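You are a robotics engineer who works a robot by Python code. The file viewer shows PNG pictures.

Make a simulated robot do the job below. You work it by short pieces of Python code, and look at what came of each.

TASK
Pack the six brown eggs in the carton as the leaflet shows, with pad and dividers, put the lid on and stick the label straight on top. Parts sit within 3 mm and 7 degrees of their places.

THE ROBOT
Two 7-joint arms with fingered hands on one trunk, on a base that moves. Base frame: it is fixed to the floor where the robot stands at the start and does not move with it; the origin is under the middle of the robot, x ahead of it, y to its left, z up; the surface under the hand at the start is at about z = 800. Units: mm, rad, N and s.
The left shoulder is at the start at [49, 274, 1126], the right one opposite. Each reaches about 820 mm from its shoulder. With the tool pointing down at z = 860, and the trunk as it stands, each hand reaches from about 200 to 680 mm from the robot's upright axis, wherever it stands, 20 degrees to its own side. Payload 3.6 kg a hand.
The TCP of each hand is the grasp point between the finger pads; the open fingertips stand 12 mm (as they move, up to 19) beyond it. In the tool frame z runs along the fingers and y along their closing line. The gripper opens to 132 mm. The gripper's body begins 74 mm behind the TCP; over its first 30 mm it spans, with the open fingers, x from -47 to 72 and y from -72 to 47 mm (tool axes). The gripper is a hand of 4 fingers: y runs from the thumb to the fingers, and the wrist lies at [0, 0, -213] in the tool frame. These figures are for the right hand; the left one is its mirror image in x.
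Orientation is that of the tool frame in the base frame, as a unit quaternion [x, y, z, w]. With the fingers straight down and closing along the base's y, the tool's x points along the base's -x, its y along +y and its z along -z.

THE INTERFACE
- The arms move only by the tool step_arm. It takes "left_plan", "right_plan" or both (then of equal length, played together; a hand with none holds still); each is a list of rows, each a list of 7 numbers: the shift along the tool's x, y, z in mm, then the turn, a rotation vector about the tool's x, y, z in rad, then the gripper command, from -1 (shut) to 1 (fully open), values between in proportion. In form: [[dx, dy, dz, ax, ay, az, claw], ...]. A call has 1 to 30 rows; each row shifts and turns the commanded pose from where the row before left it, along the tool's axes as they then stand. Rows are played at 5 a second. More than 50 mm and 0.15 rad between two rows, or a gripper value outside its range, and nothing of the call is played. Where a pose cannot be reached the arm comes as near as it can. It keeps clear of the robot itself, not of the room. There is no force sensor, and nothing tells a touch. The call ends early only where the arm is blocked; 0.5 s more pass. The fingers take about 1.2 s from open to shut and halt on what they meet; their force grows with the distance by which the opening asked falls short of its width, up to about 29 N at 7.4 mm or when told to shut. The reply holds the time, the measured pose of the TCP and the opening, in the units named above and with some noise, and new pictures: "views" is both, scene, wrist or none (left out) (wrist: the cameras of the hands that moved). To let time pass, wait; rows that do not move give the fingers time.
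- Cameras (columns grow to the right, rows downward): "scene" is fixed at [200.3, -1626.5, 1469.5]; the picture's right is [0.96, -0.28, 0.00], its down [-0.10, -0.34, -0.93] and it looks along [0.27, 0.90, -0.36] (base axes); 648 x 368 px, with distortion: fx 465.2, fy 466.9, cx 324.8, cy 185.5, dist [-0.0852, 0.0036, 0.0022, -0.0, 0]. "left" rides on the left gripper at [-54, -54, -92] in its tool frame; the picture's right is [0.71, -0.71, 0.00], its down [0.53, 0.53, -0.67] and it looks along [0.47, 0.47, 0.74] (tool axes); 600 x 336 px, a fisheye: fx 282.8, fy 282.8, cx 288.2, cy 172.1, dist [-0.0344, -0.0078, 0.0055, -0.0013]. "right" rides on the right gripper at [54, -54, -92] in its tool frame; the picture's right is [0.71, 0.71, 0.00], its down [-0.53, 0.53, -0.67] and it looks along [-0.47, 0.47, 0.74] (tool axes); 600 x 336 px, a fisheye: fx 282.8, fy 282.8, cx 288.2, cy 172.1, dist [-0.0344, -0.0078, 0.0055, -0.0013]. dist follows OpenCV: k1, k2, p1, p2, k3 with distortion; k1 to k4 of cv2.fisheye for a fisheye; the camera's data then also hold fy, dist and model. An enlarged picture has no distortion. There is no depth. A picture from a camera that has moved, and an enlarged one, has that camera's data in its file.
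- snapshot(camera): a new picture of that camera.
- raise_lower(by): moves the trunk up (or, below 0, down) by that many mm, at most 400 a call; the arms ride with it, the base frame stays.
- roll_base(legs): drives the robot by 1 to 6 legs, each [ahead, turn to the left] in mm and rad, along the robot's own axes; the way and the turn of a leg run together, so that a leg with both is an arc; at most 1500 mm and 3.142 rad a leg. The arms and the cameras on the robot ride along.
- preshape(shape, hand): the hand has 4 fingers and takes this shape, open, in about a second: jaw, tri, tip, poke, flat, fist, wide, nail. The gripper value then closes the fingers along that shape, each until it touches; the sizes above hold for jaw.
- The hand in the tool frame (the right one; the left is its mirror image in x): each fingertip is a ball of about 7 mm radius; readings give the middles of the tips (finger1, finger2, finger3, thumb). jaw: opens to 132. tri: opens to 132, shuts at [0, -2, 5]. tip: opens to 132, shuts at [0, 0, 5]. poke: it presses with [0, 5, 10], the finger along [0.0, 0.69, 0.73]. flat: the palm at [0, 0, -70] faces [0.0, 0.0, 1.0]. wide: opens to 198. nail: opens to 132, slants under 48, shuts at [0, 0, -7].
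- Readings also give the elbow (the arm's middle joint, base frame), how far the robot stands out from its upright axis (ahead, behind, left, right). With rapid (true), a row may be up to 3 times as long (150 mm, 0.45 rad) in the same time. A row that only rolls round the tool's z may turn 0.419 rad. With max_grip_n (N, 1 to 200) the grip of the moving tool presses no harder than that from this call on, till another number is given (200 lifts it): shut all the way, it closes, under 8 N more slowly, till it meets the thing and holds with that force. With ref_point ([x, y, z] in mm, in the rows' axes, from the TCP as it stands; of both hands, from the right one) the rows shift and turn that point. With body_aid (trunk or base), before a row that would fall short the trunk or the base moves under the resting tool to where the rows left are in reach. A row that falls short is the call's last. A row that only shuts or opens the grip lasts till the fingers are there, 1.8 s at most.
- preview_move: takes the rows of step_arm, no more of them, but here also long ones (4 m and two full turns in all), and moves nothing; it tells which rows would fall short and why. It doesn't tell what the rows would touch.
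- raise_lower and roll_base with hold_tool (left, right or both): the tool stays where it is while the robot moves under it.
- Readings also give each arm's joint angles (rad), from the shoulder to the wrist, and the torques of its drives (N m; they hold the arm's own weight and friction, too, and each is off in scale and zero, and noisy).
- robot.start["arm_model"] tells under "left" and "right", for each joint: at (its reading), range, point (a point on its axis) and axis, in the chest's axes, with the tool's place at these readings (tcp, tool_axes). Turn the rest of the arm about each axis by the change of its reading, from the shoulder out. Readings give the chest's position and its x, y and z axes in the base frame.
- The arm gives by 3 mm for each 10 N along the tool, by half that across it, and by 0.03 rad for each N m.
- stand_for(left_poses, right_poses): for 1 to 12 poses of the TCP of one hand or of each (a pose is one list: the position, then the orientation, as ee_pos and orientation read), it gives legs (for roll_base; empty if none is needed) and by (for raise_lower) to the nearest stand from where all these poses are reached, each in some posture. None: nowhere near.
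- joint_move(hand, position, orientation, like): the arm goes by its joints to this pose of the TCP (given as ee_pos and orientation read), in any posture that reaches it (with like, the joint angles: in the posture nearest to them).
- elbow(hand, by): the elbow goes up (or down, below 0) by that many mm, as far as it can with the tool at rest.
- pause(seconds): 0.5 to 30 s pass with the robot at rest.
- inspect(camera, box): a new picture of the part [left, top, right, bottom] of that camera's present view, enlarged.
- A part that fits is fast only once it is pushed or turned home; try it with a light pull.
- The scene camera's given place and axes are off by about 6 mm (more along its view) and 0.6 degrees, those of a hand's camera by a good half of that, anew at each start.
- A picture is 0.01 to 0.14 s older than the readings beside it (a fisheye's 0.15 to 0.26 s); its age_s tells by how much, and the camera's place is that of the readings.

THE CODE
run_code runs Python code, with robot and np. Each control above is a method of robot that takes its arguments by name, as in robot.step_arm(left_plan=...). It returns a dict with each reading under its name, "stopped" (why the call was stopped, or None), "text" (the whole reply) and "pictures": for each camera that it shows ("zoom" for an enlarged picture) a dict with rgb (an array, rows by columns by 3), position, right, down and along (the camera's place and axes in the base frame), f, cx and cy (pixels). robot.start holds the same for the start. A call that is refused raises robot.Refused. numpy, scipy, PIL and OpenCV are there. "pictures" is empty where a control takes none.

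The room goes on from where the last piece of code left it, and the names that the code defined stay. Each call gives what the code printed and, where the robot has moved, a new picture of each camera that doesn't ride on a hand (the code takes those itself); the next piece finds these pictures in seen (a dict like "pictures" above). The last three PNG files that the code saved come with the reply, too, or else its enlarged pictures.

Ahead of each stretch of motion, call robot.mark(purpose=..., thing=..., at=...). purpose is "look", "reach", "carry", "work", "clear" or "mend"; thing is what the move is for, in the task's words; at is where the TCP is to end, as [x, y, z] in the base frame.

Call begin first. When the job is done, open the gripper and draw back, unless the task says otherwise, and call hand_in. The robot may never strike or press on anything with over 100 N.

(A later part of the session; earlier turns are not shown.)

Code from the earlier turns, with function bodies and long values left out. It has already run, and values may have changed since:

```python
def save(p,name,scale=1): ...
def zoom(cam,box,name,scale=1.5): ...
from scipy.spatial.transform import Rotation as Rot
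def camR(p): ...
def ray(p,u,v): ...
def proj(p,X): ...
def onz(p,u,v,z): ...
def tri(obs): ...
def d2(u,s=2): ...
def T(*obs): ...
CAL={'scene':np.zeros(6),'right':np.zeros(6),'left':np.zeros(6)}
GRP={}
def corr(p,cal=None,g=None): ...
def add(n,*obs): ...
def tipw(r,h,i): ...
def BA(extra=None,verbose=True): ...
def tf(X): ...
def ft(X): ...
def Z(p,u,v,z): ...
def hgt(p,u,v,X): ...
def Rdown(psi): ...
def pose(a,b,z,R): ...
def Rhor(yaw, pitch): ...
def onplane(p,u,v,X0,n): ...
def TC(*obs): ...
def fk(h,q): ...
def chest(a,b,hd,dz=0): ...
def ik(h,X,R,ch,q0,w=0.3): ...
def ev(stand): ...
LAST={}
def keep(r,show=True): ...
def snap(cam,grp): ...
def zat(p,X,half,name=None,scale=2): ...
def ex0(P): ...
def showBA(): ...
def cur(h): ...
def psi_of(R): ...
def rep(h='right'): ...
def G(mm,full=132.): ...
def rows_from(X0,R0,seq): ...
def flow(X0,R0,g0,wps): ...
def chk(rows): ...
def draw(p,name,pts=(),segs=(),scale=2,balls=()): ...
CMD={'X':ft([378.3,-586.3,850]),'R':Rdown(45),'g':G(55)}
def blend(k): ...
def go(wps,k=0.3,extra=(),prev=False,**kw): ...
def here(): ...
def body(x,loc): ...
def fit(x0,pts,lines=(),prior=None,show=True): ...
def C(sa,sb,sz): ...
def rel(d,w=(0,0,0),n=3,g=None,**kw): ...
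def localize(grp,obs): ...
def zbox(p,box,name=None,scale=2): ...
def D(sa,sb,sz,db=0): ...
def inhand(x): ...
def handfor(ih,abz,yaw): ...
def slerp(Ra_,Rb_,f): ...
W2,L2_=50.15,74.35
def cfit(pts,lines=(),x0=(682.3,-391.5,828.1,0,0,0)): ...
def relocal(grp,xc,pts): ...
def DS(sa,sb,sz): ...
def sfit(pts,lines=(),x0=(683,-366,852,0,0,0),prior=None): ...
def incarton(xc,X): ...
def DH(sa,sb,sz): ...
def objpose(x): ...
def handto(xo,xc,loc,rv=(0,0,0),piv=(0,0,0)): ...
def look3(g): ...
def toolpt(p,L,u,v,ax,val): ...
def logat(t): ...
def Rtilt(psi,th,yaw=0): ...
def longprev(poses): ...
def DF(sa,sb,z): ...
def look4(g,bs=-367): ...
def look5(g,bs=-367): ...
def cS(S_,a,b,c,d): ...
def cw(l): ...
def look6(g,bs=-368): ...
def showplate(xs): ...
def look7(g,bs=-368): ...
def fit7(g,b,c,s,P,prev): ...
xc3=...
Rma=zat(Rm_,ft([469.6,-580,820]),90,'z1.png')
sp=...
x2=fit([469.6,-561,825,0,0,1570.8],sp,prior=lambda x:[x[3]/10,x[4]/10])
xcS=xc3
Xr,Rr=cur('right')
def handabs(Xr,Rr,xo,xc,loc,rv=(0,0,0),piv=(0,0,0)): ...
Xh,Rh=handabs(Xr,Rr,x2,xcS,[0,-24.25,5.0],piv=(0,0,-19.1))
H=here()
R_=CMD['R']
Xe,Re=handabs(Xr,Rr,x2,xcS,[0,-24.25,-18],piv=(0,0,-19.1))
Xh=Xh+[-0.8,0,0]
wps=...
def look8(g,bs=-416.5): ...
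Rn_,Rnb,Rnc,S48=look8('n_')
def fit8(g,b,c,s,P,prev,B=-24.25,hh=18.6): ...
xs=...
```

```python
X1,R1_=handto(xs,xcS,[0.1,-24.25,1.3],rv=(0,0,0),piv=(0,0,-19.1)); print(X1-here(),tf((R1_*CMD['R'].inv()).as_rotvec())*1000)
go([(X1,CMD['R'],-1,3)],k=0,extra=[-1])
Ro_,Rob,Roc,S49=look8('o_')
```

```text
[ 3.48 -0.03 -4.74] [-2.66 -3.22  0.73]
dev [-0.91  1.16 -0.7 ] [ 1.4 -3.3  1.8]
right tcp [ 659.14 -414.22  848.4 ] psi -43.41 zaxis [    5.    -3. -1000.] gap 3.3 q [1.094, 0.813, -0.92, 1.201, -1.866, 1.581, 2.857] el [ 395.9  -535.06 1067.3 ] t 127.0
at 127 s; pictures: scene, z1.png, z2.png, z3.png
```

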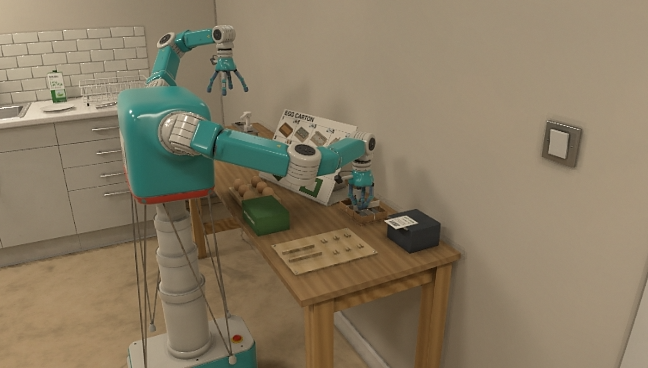

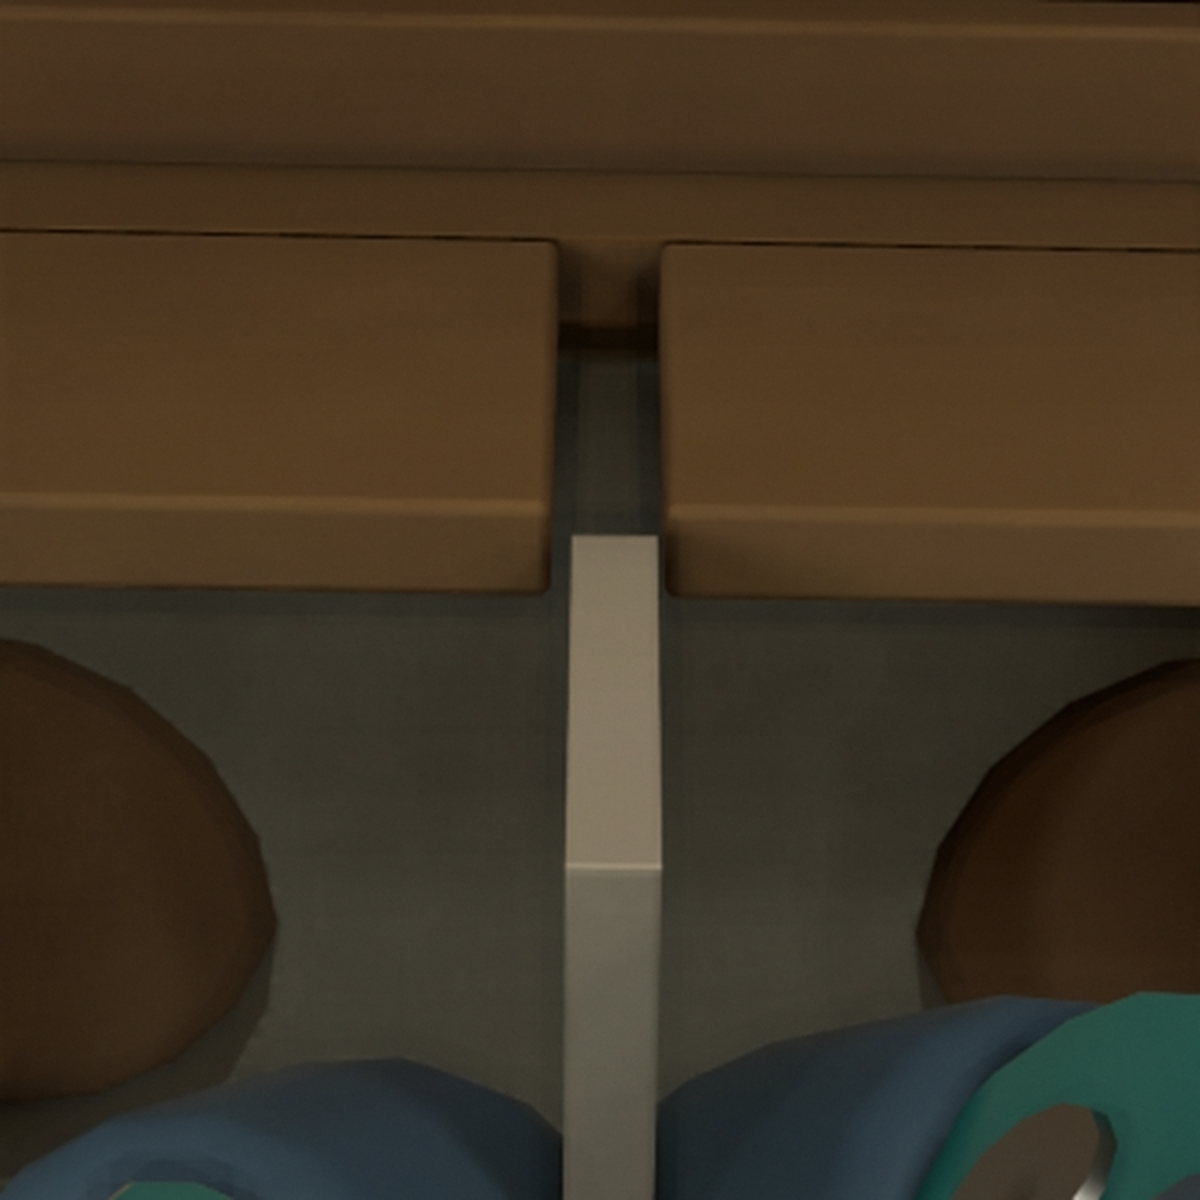

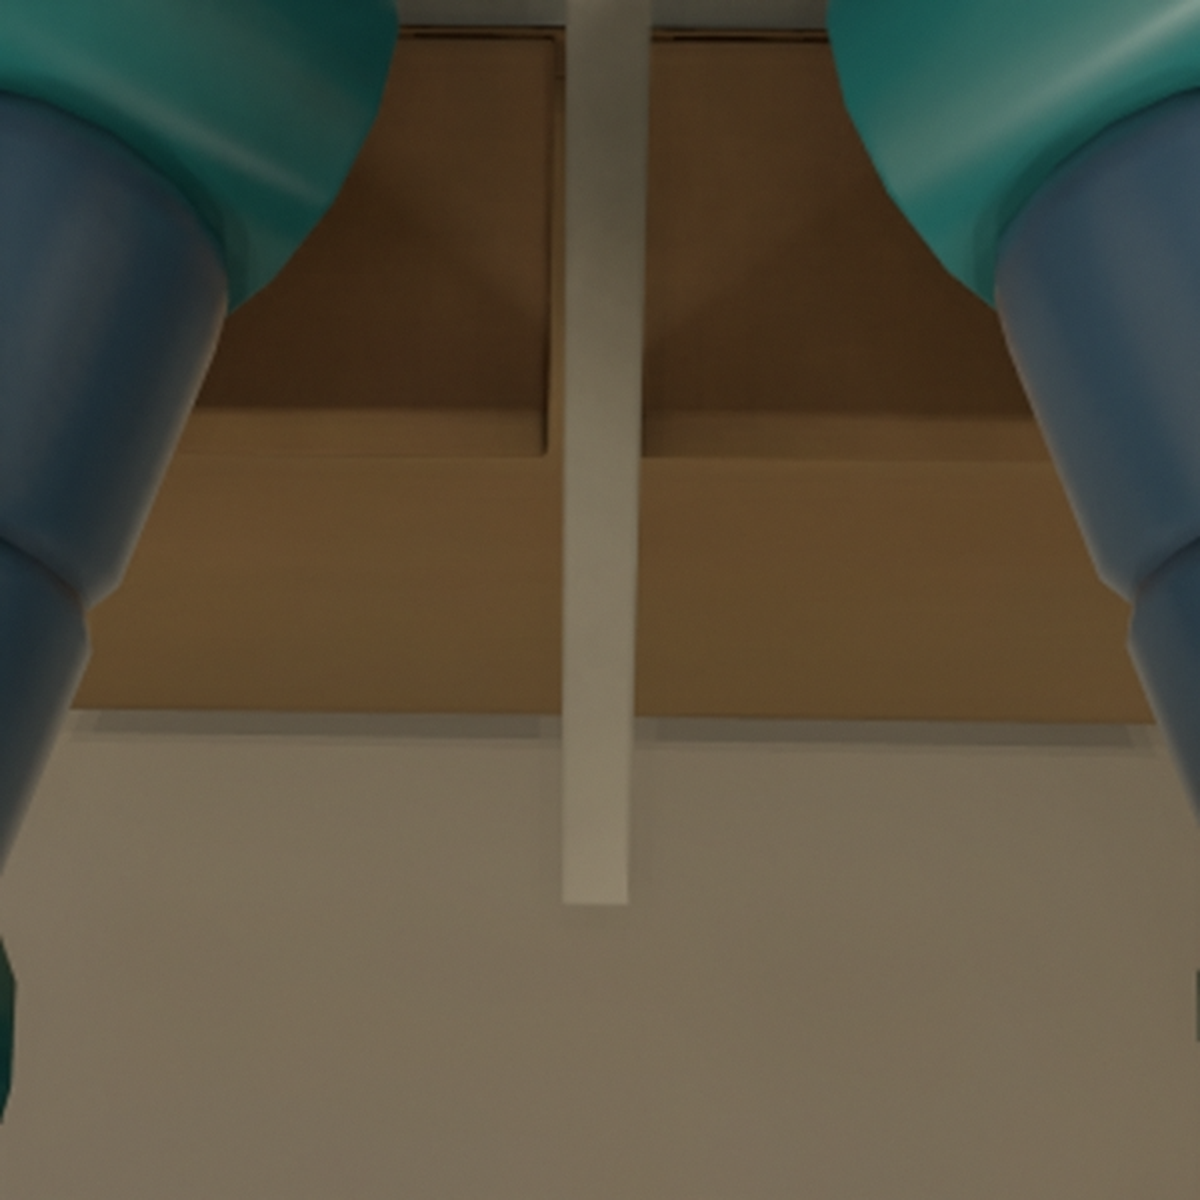

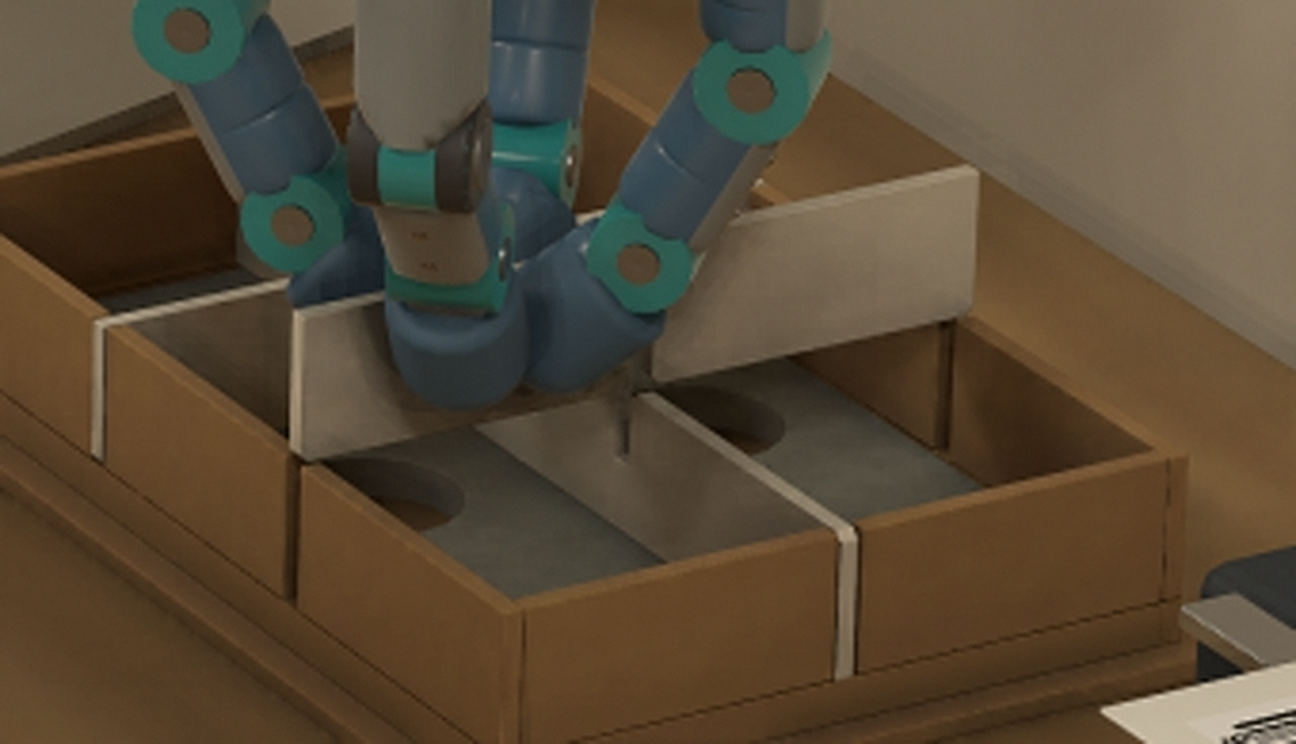

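```python
xs=fit8('o_',Rob,Roc,S49,dict(il=(550,594),ir=(667,596),bl=(558,240),br=(661,242),ol=(551,504),**{'or':(667,506)},fl=(548,457),fbl=(556,38),
   ptl=(565,865),ptr=(662,866),pbl=(572,535),pbr=(658,536),pfl=(563,903),pfr=(628,904),snt=(303,317),snb=(301,452),sft=(978,174),sfb=(973,304)),xs)
```

```text
loc [ 1.36 -0.37 -0.49 -0.63  5.38  4.94] [ 0.5  1.9 -1.6  1.8  0.4 -0.3 -0.3 -0.4  0.2 -0.3 -0.5 -0.4  0.7  0.2  0.  -1.5]
fit [ 683.41 -415.83  848.23    0.93    5.94   17.82] 
 res [-0.8  0.1  1.2  0.3 -0.7 -0.2  0.6 -0.  -1.5  0.4  1.   0.1  0.5  0.6 -0.4  1.3 -1.1  0.3 -1.9  2. ] 
 sd [0.09 0.06 0.12 4.31 1.42 1.15]
[-50.12, 0, 0] [-49.95 -24.08  20.43]
[-50.12, 0, -19.1] [-50.06 -24.06   1.33]
[0, 0, 0] [  0.17 -24.03  20.13]
[0, 0, -19.1] [  0.06 -24.01   1.04]
[50.12, 0, 0] [ 50.29 -23.98  19.84]
[50.12, 0, -19.1] [ 50.18 -23.96   0.74]
at 127 s; pictures: none, as the robot has not moved
```

```python
H=here(); R_=CMD['R']
go([(H+[0,-0.28,-0.2],R_,-1,2),(H+[0,-0.3,-4.5],R_,-1,3)],k=0,extra=[-1])
Rp_,Rpb,Rpc,S50=look8('p_')
```

```text
dev [-0.28 -0.17 -0.2 ] [ 1.4 -3.3  1.8]
right tcp [ 659.77 -415.86  844.4 ] psi -43.41 zaxis [    5.    -3. -1000.] gap 3.3 q [1.087, 0.81, -0.923, 1.194, -1.869, 1.571, 2.852] el [ 392.48 -535.47 1063.8 ] t 128.7
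at 129 s; pictures: scene, z1.png, z2.png, z3.png
```

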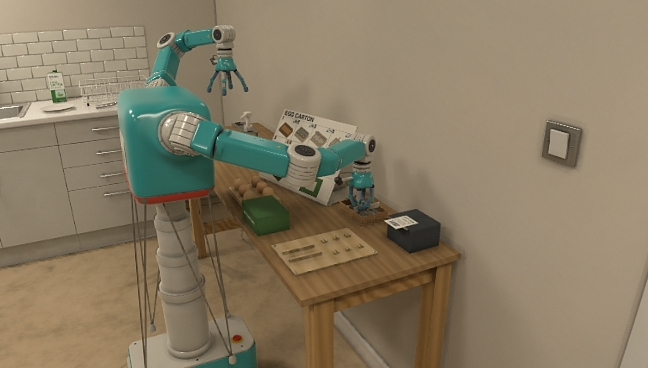

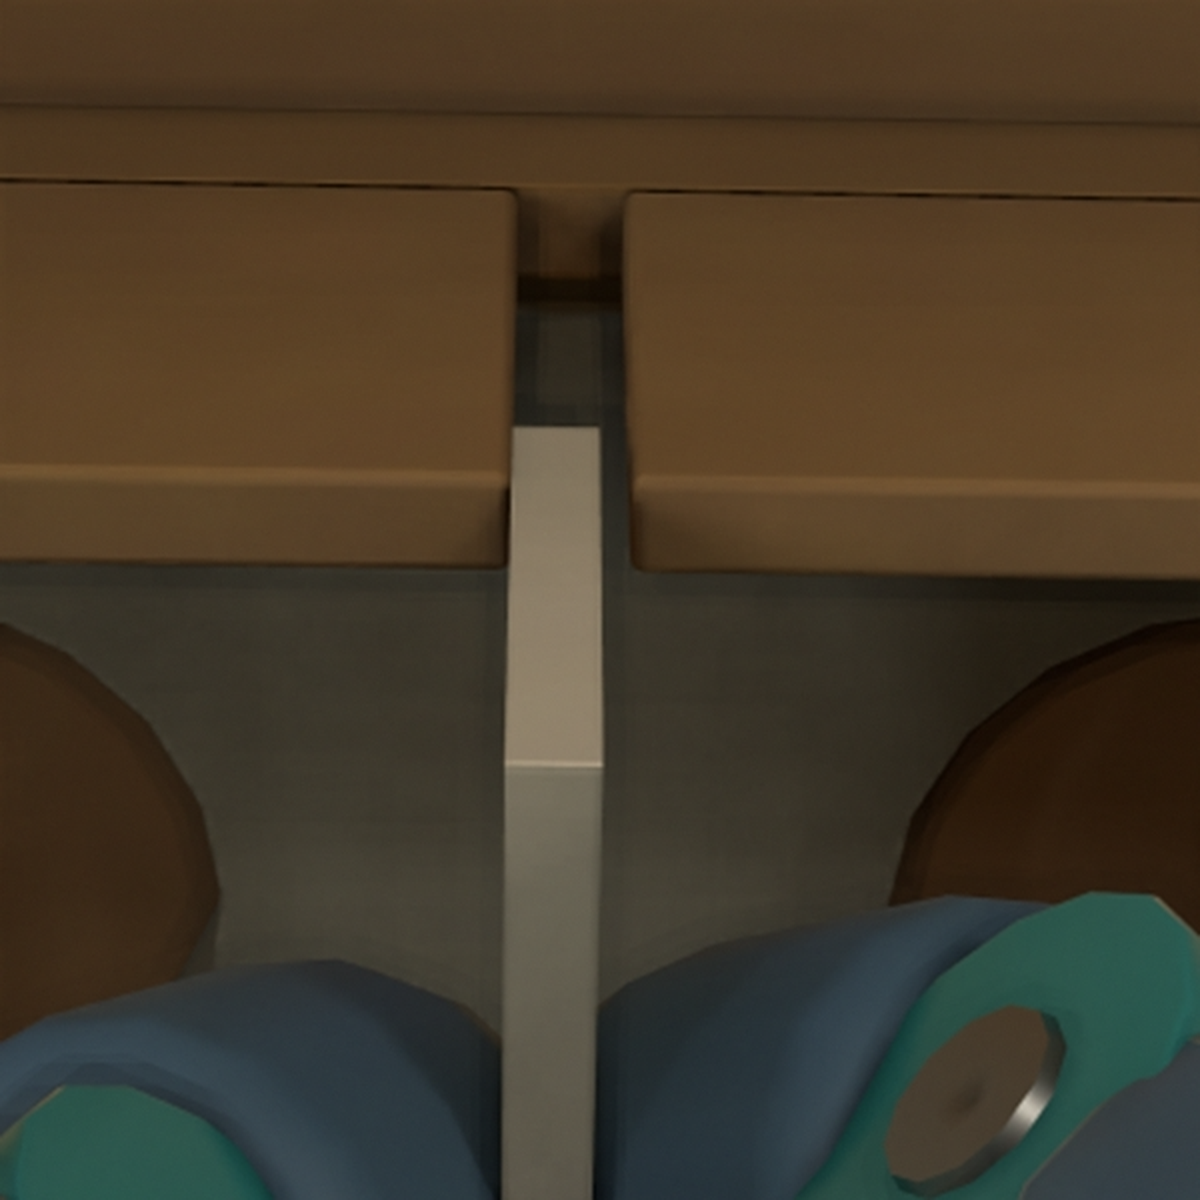

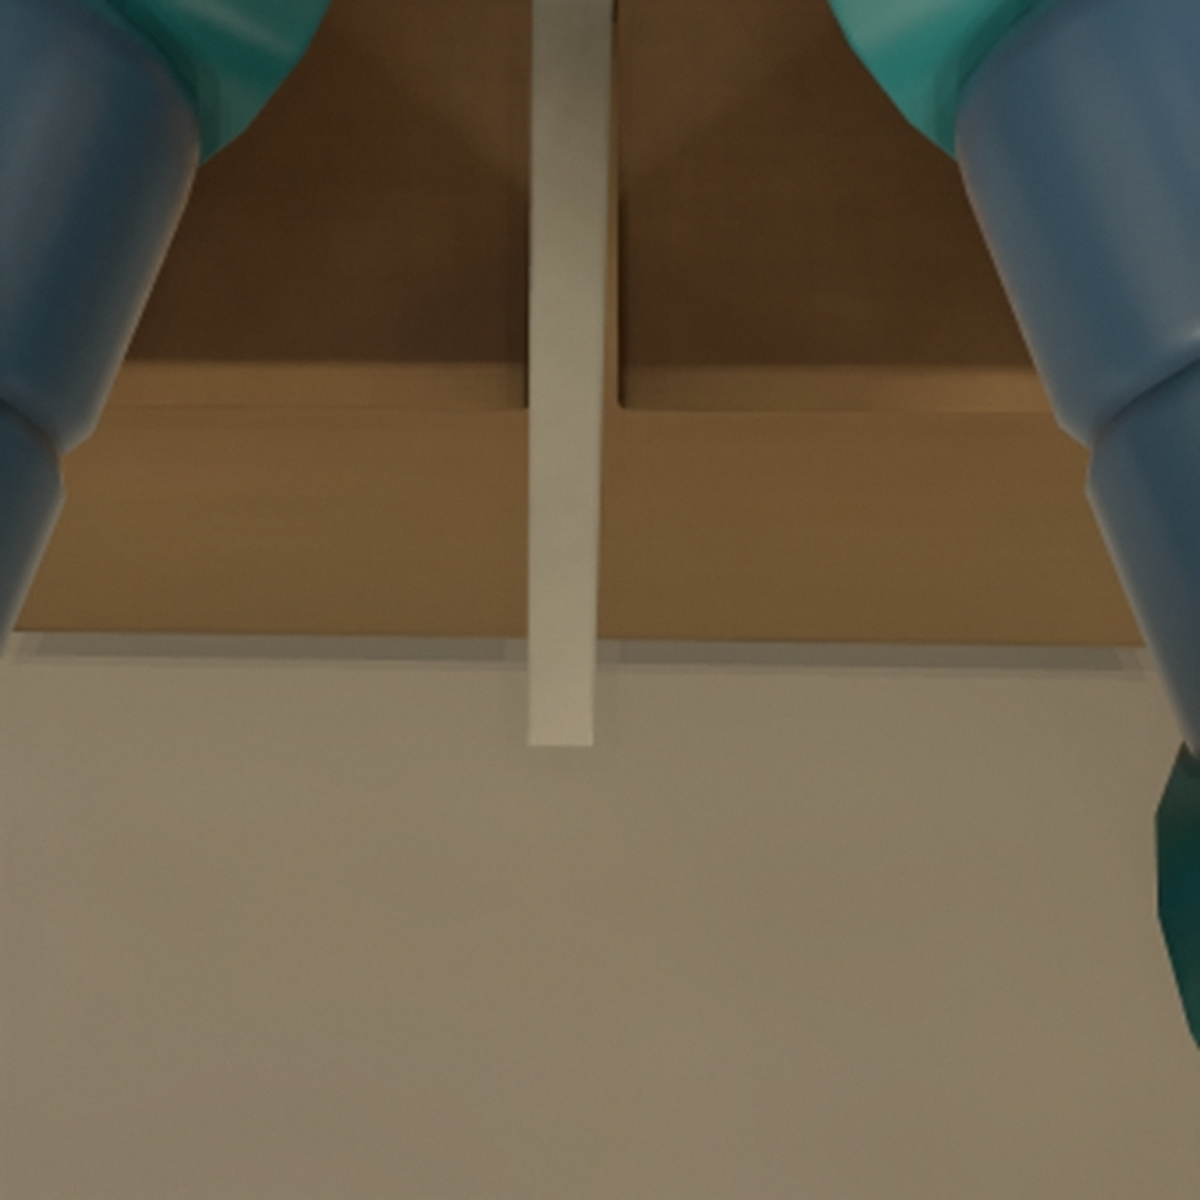

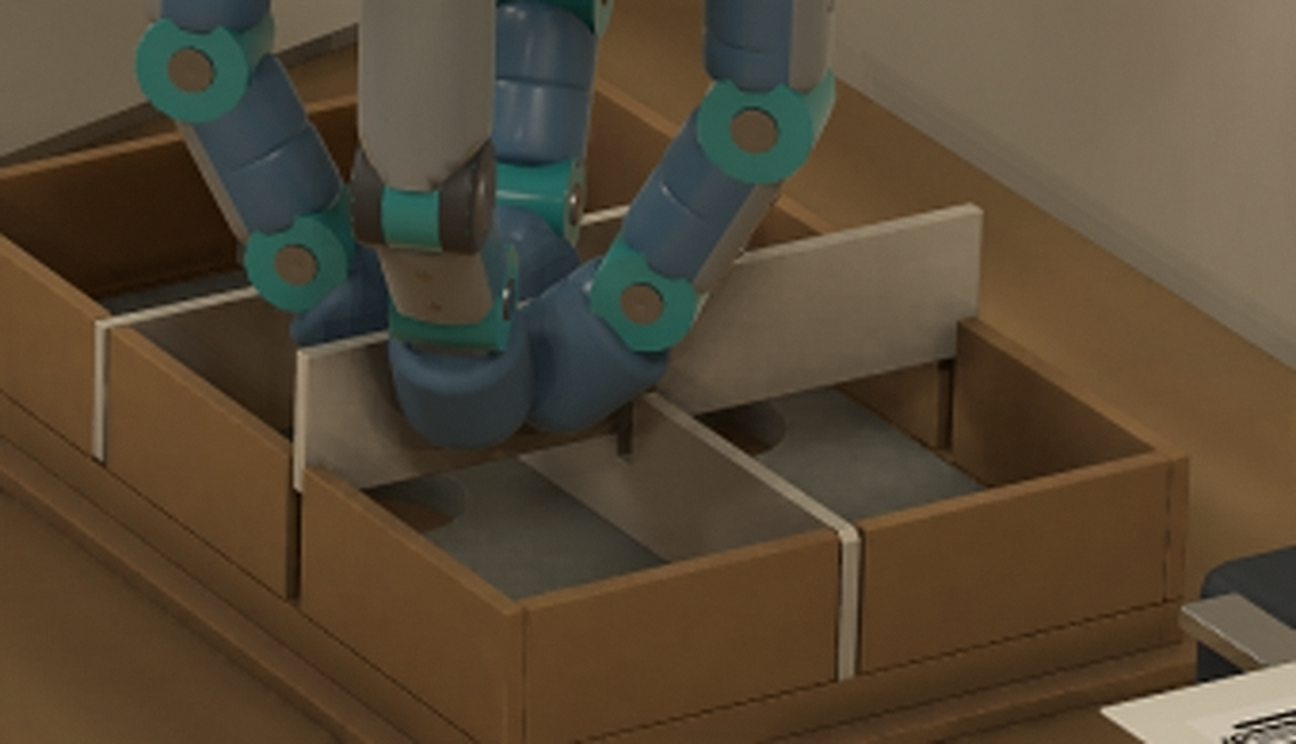

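```python
H=here(); R_=CMD['R']
go([(H+[-0.1,0.3,-13],R_,-1,6)],k=0,extra=[-1])
Rq_,Rqb,Rqc,S51=look8('q_')
```

```text
dev [ 0.52  0.63 -0.6 ] [ 1.4 -3.3  1.8]
right tcp [ 660.47 -414.76  831.  ] psi -43.41 zaxis [    5.    -3. -1000.] gap 3.3 q [1.073, 0.798, -0.93, 1.18, -1.88, 1.548, 2.847] el [ 393.86 -532.26 1058.5 ] t 130.6
at 131 s; pictures: scene, z1.png, z2.png, z3.png
```

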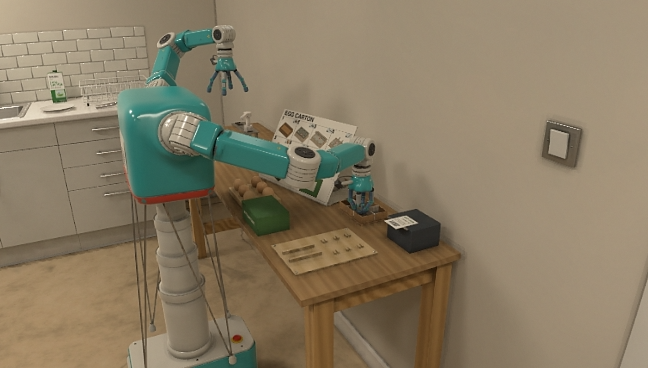

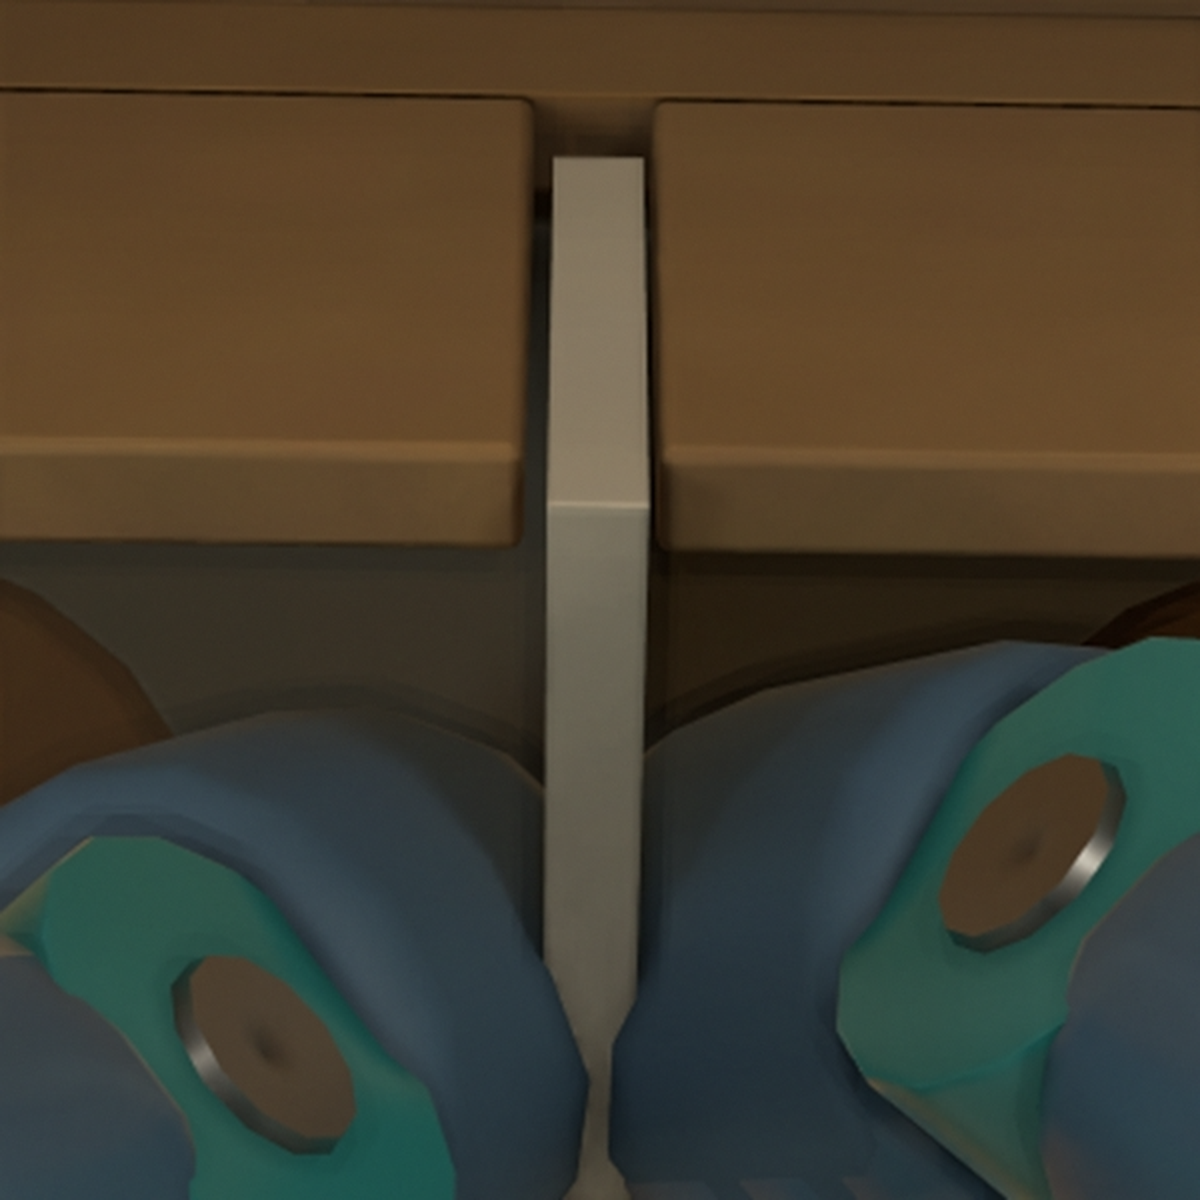

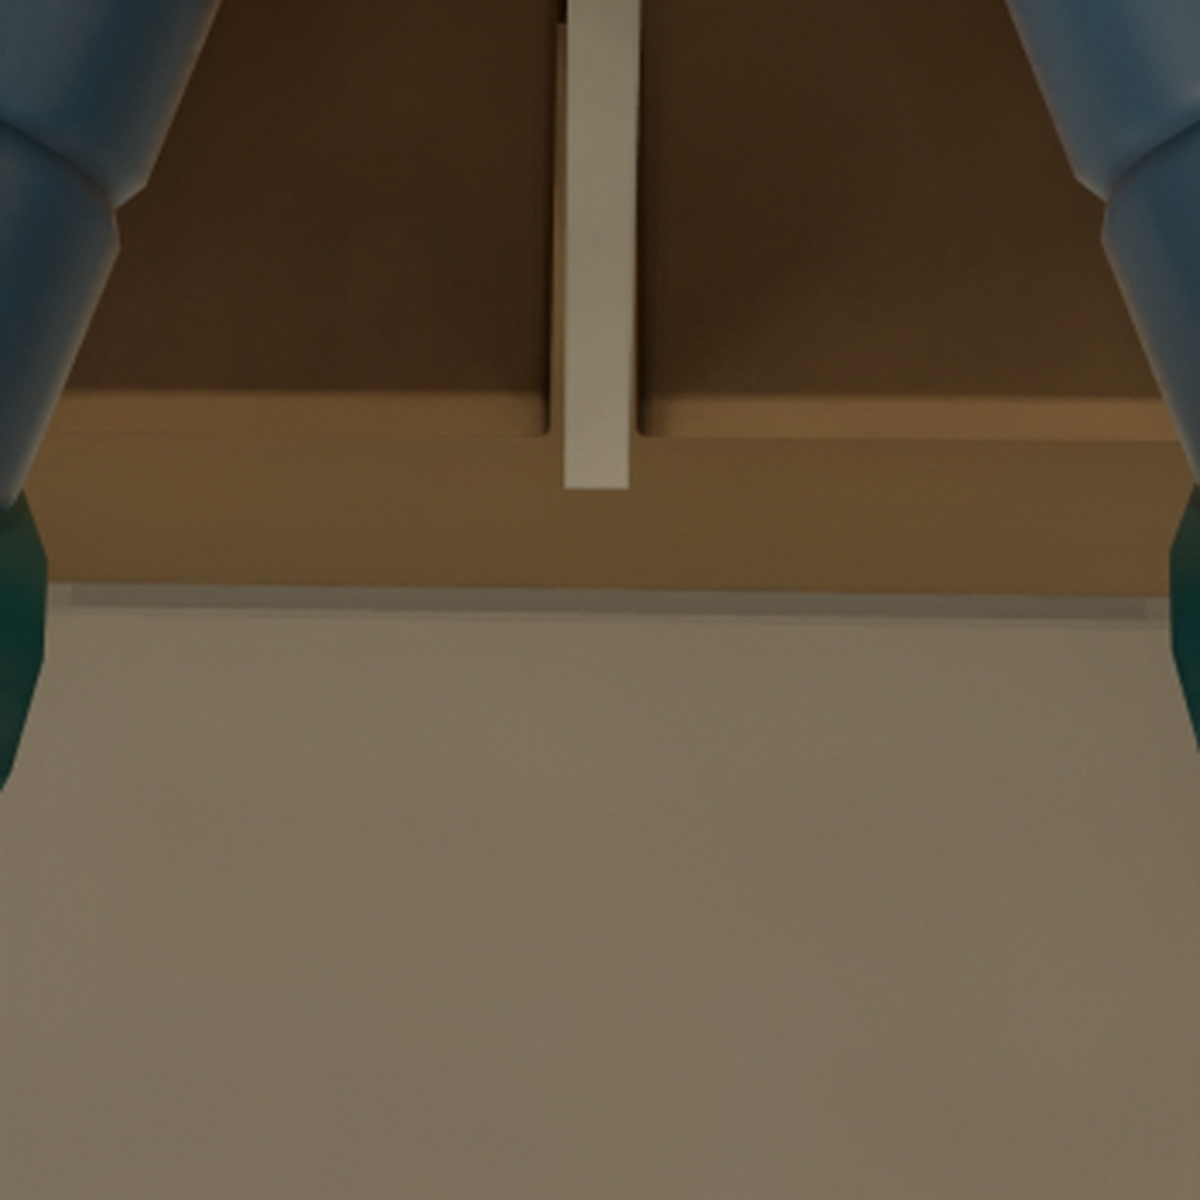

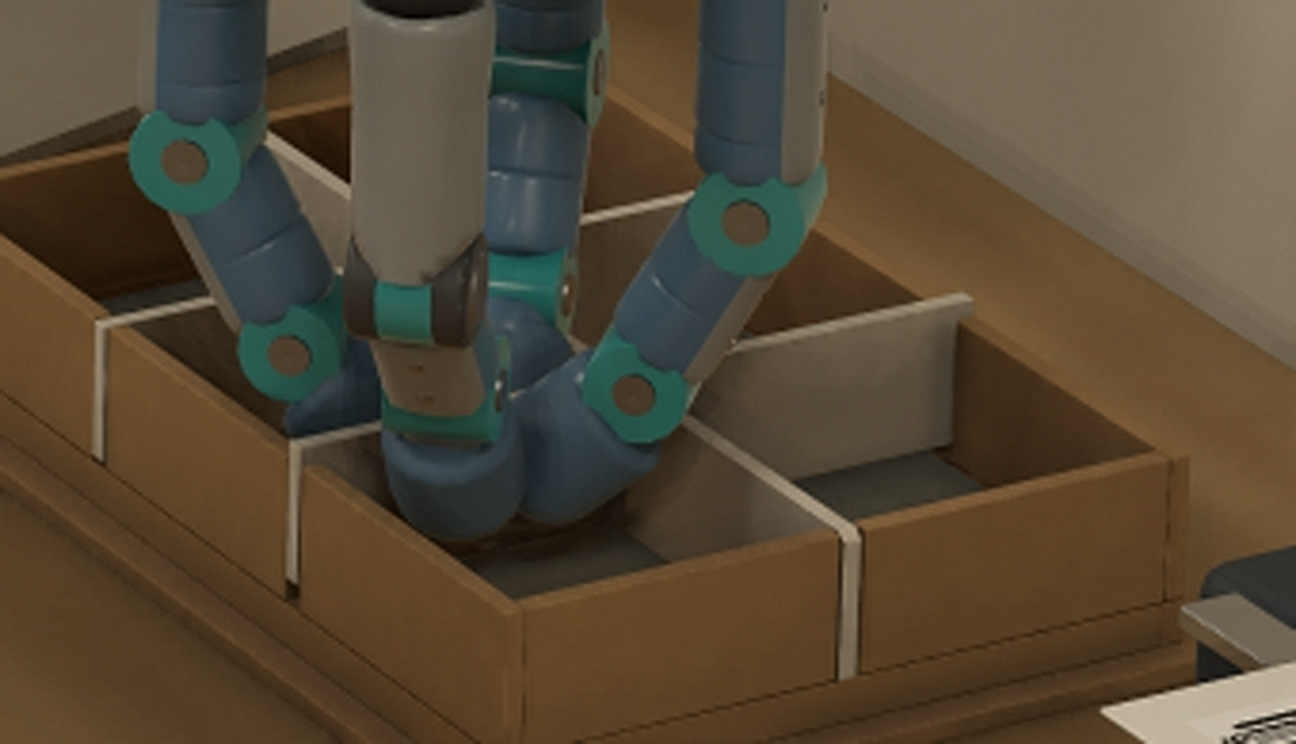

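```python
robot.mark(purpose='clear',thing='short divider',at=list(map(float,ft(here()+[0,0,7]))))
H=here(); R_=CMD['R']
go([(H+[0,0,1.5],R_,G(13),3),(H+[0,0,7],R_,G(25),3)],k=0.3,extra=[G(25)])
print(LAST['right_fingertips'])
Rr_=snap('right','r_'); save(Rr_,'z1.png',2)
S=snap('scene','s'); S52=zat(S,ft([683,-400,825]),18,'z2.png'); S53=zat(S,ft([390,-94,835]),22,'z3.png')
```

```text
dev [-0.15 -0.27 -0.6 ] [ 3.2 -4.2  1.8]
right tcp [ 659.8  -415.66  838.  ] psi -43.41 zaxis [    6.    -1. -1000.] gap 24.8 q [1.082, 0.805, -0.927, 1.185, -1.874, 1.56, 2.848] el [ 396.07 -532.34 1062.6 ] t 132.7
[[19.2, 0.0, 5.2], [0.2, 18.9, 5.2], [-18.7, 0.4, 5.5], [-0.2, -18.5, 5.1]]
at 133 s; pictures: scene, z1.png, z2.png, z3.png
```

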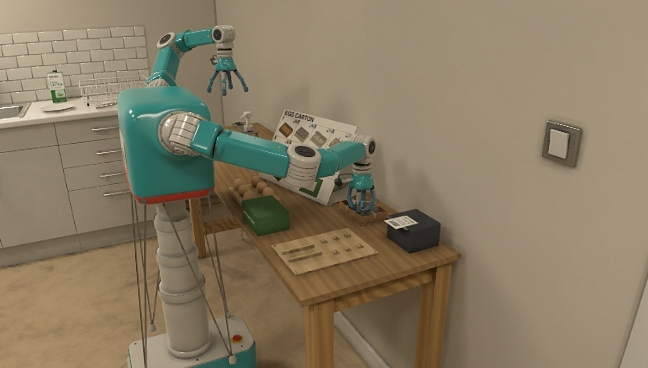

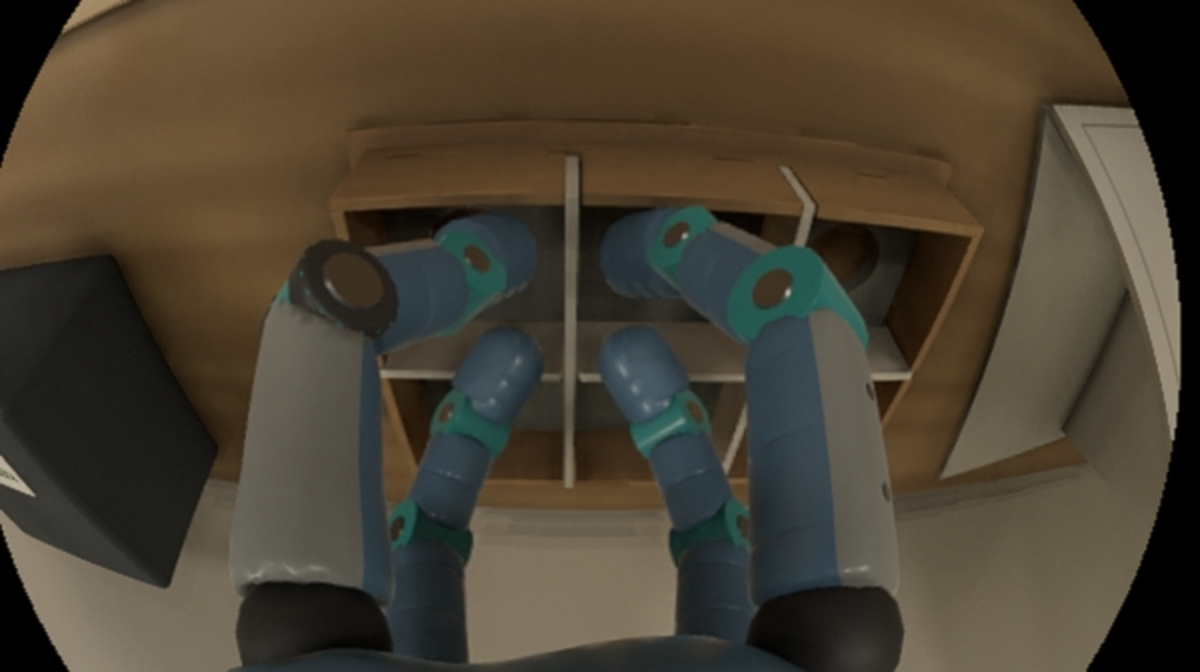

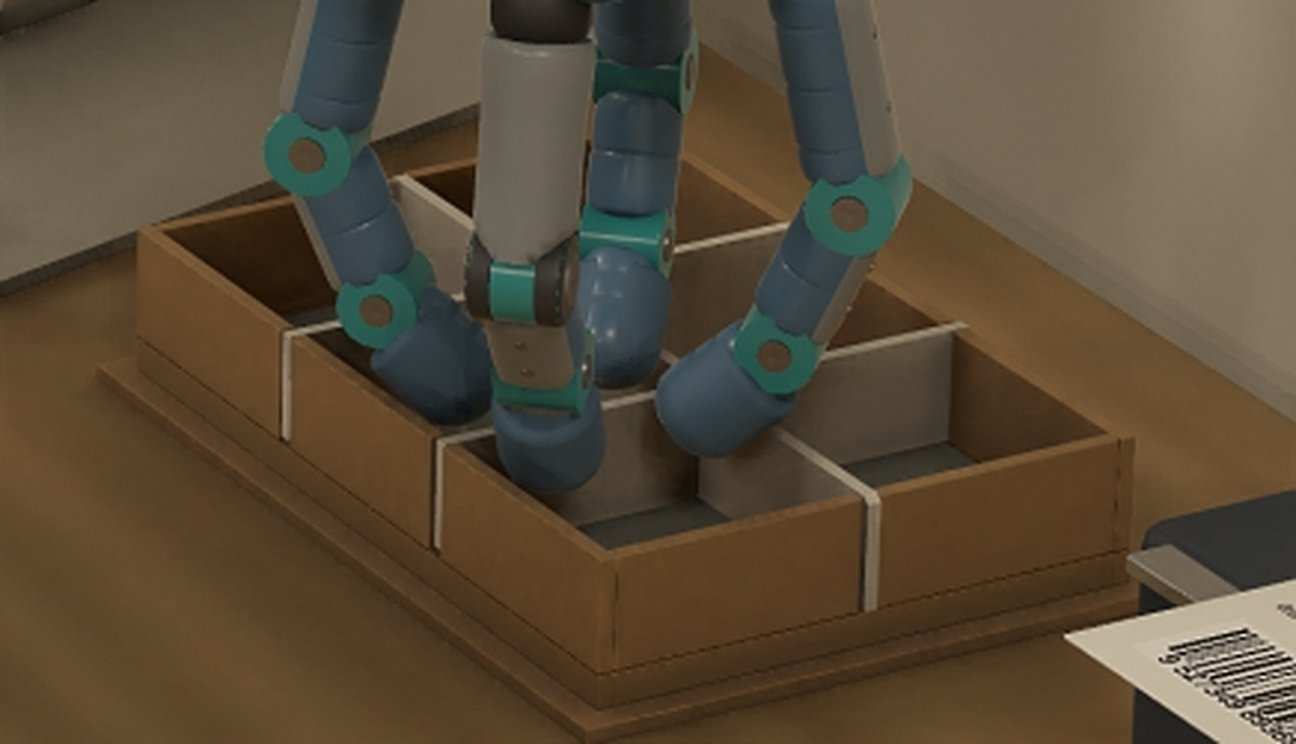

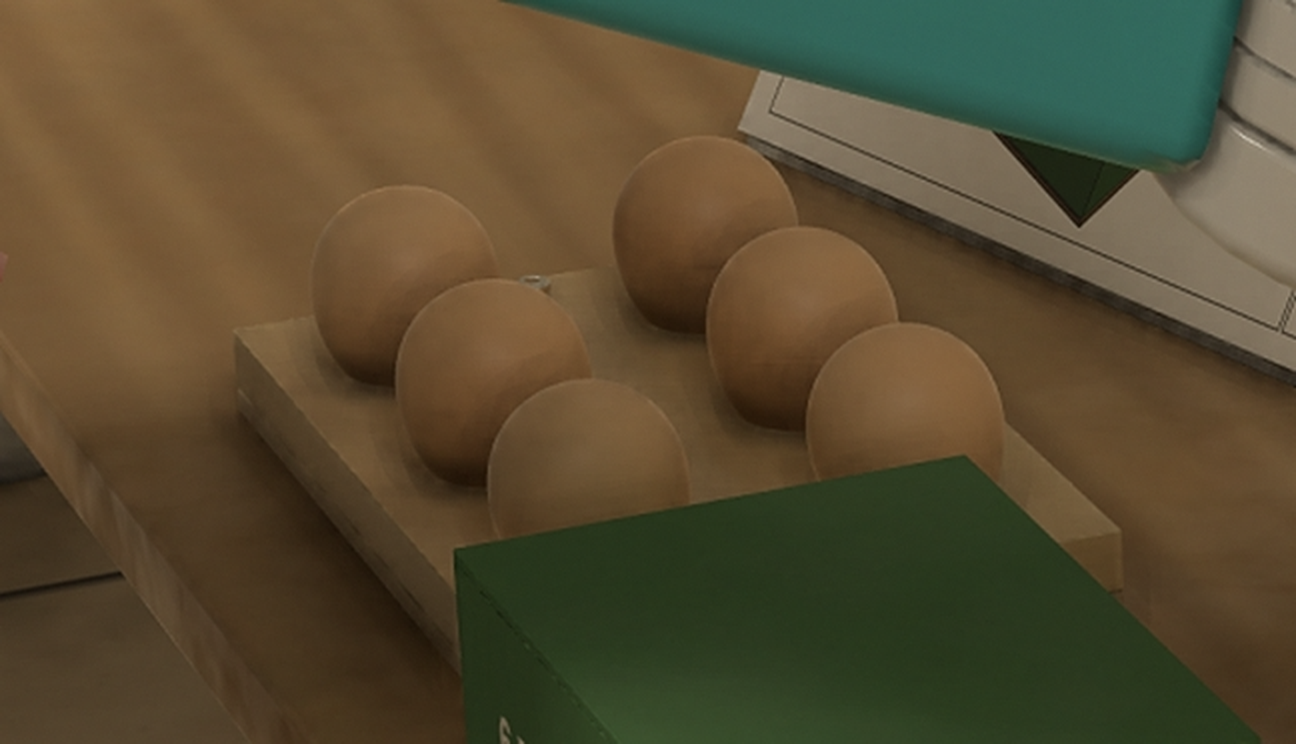

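```python
L5=snap('left','L5'); save(L5,'z1.png',2)
L5a=zat(L5,ft([390,-94,835]),50,'z2.png')
print(tf(np.array(LAST['left_ee_pos'])), GRP.keys(), CAL)
```

```text
[ 401.83  200.18 1159.8 ] dict_keys(['l0', 'r0', 'r1', 'l1', 'l2', 'r2', 'r4', 'r5', 'r7', 'rA', 'r8', 'rK', 'rM', 'rN', 'rO', 'rU', 'rV', 'rW', 'rX', 'rY', 'rZ', 'e_', 'g_', 'h_', 'i_', 'n_', 'o_']) {'scene': array([-2.07,  0.83, -0.35, -6.48,  2.39,  3.16]), 'right': array([ -0.62,  -4.16,   3.87, -15.57,   4.96,   0.01]), 'left': array([-2.  ,  0.23, -0.17,  1.6 , -0.31, -1.71])}
at 133 s; pictures: z1.png, z2.png
```

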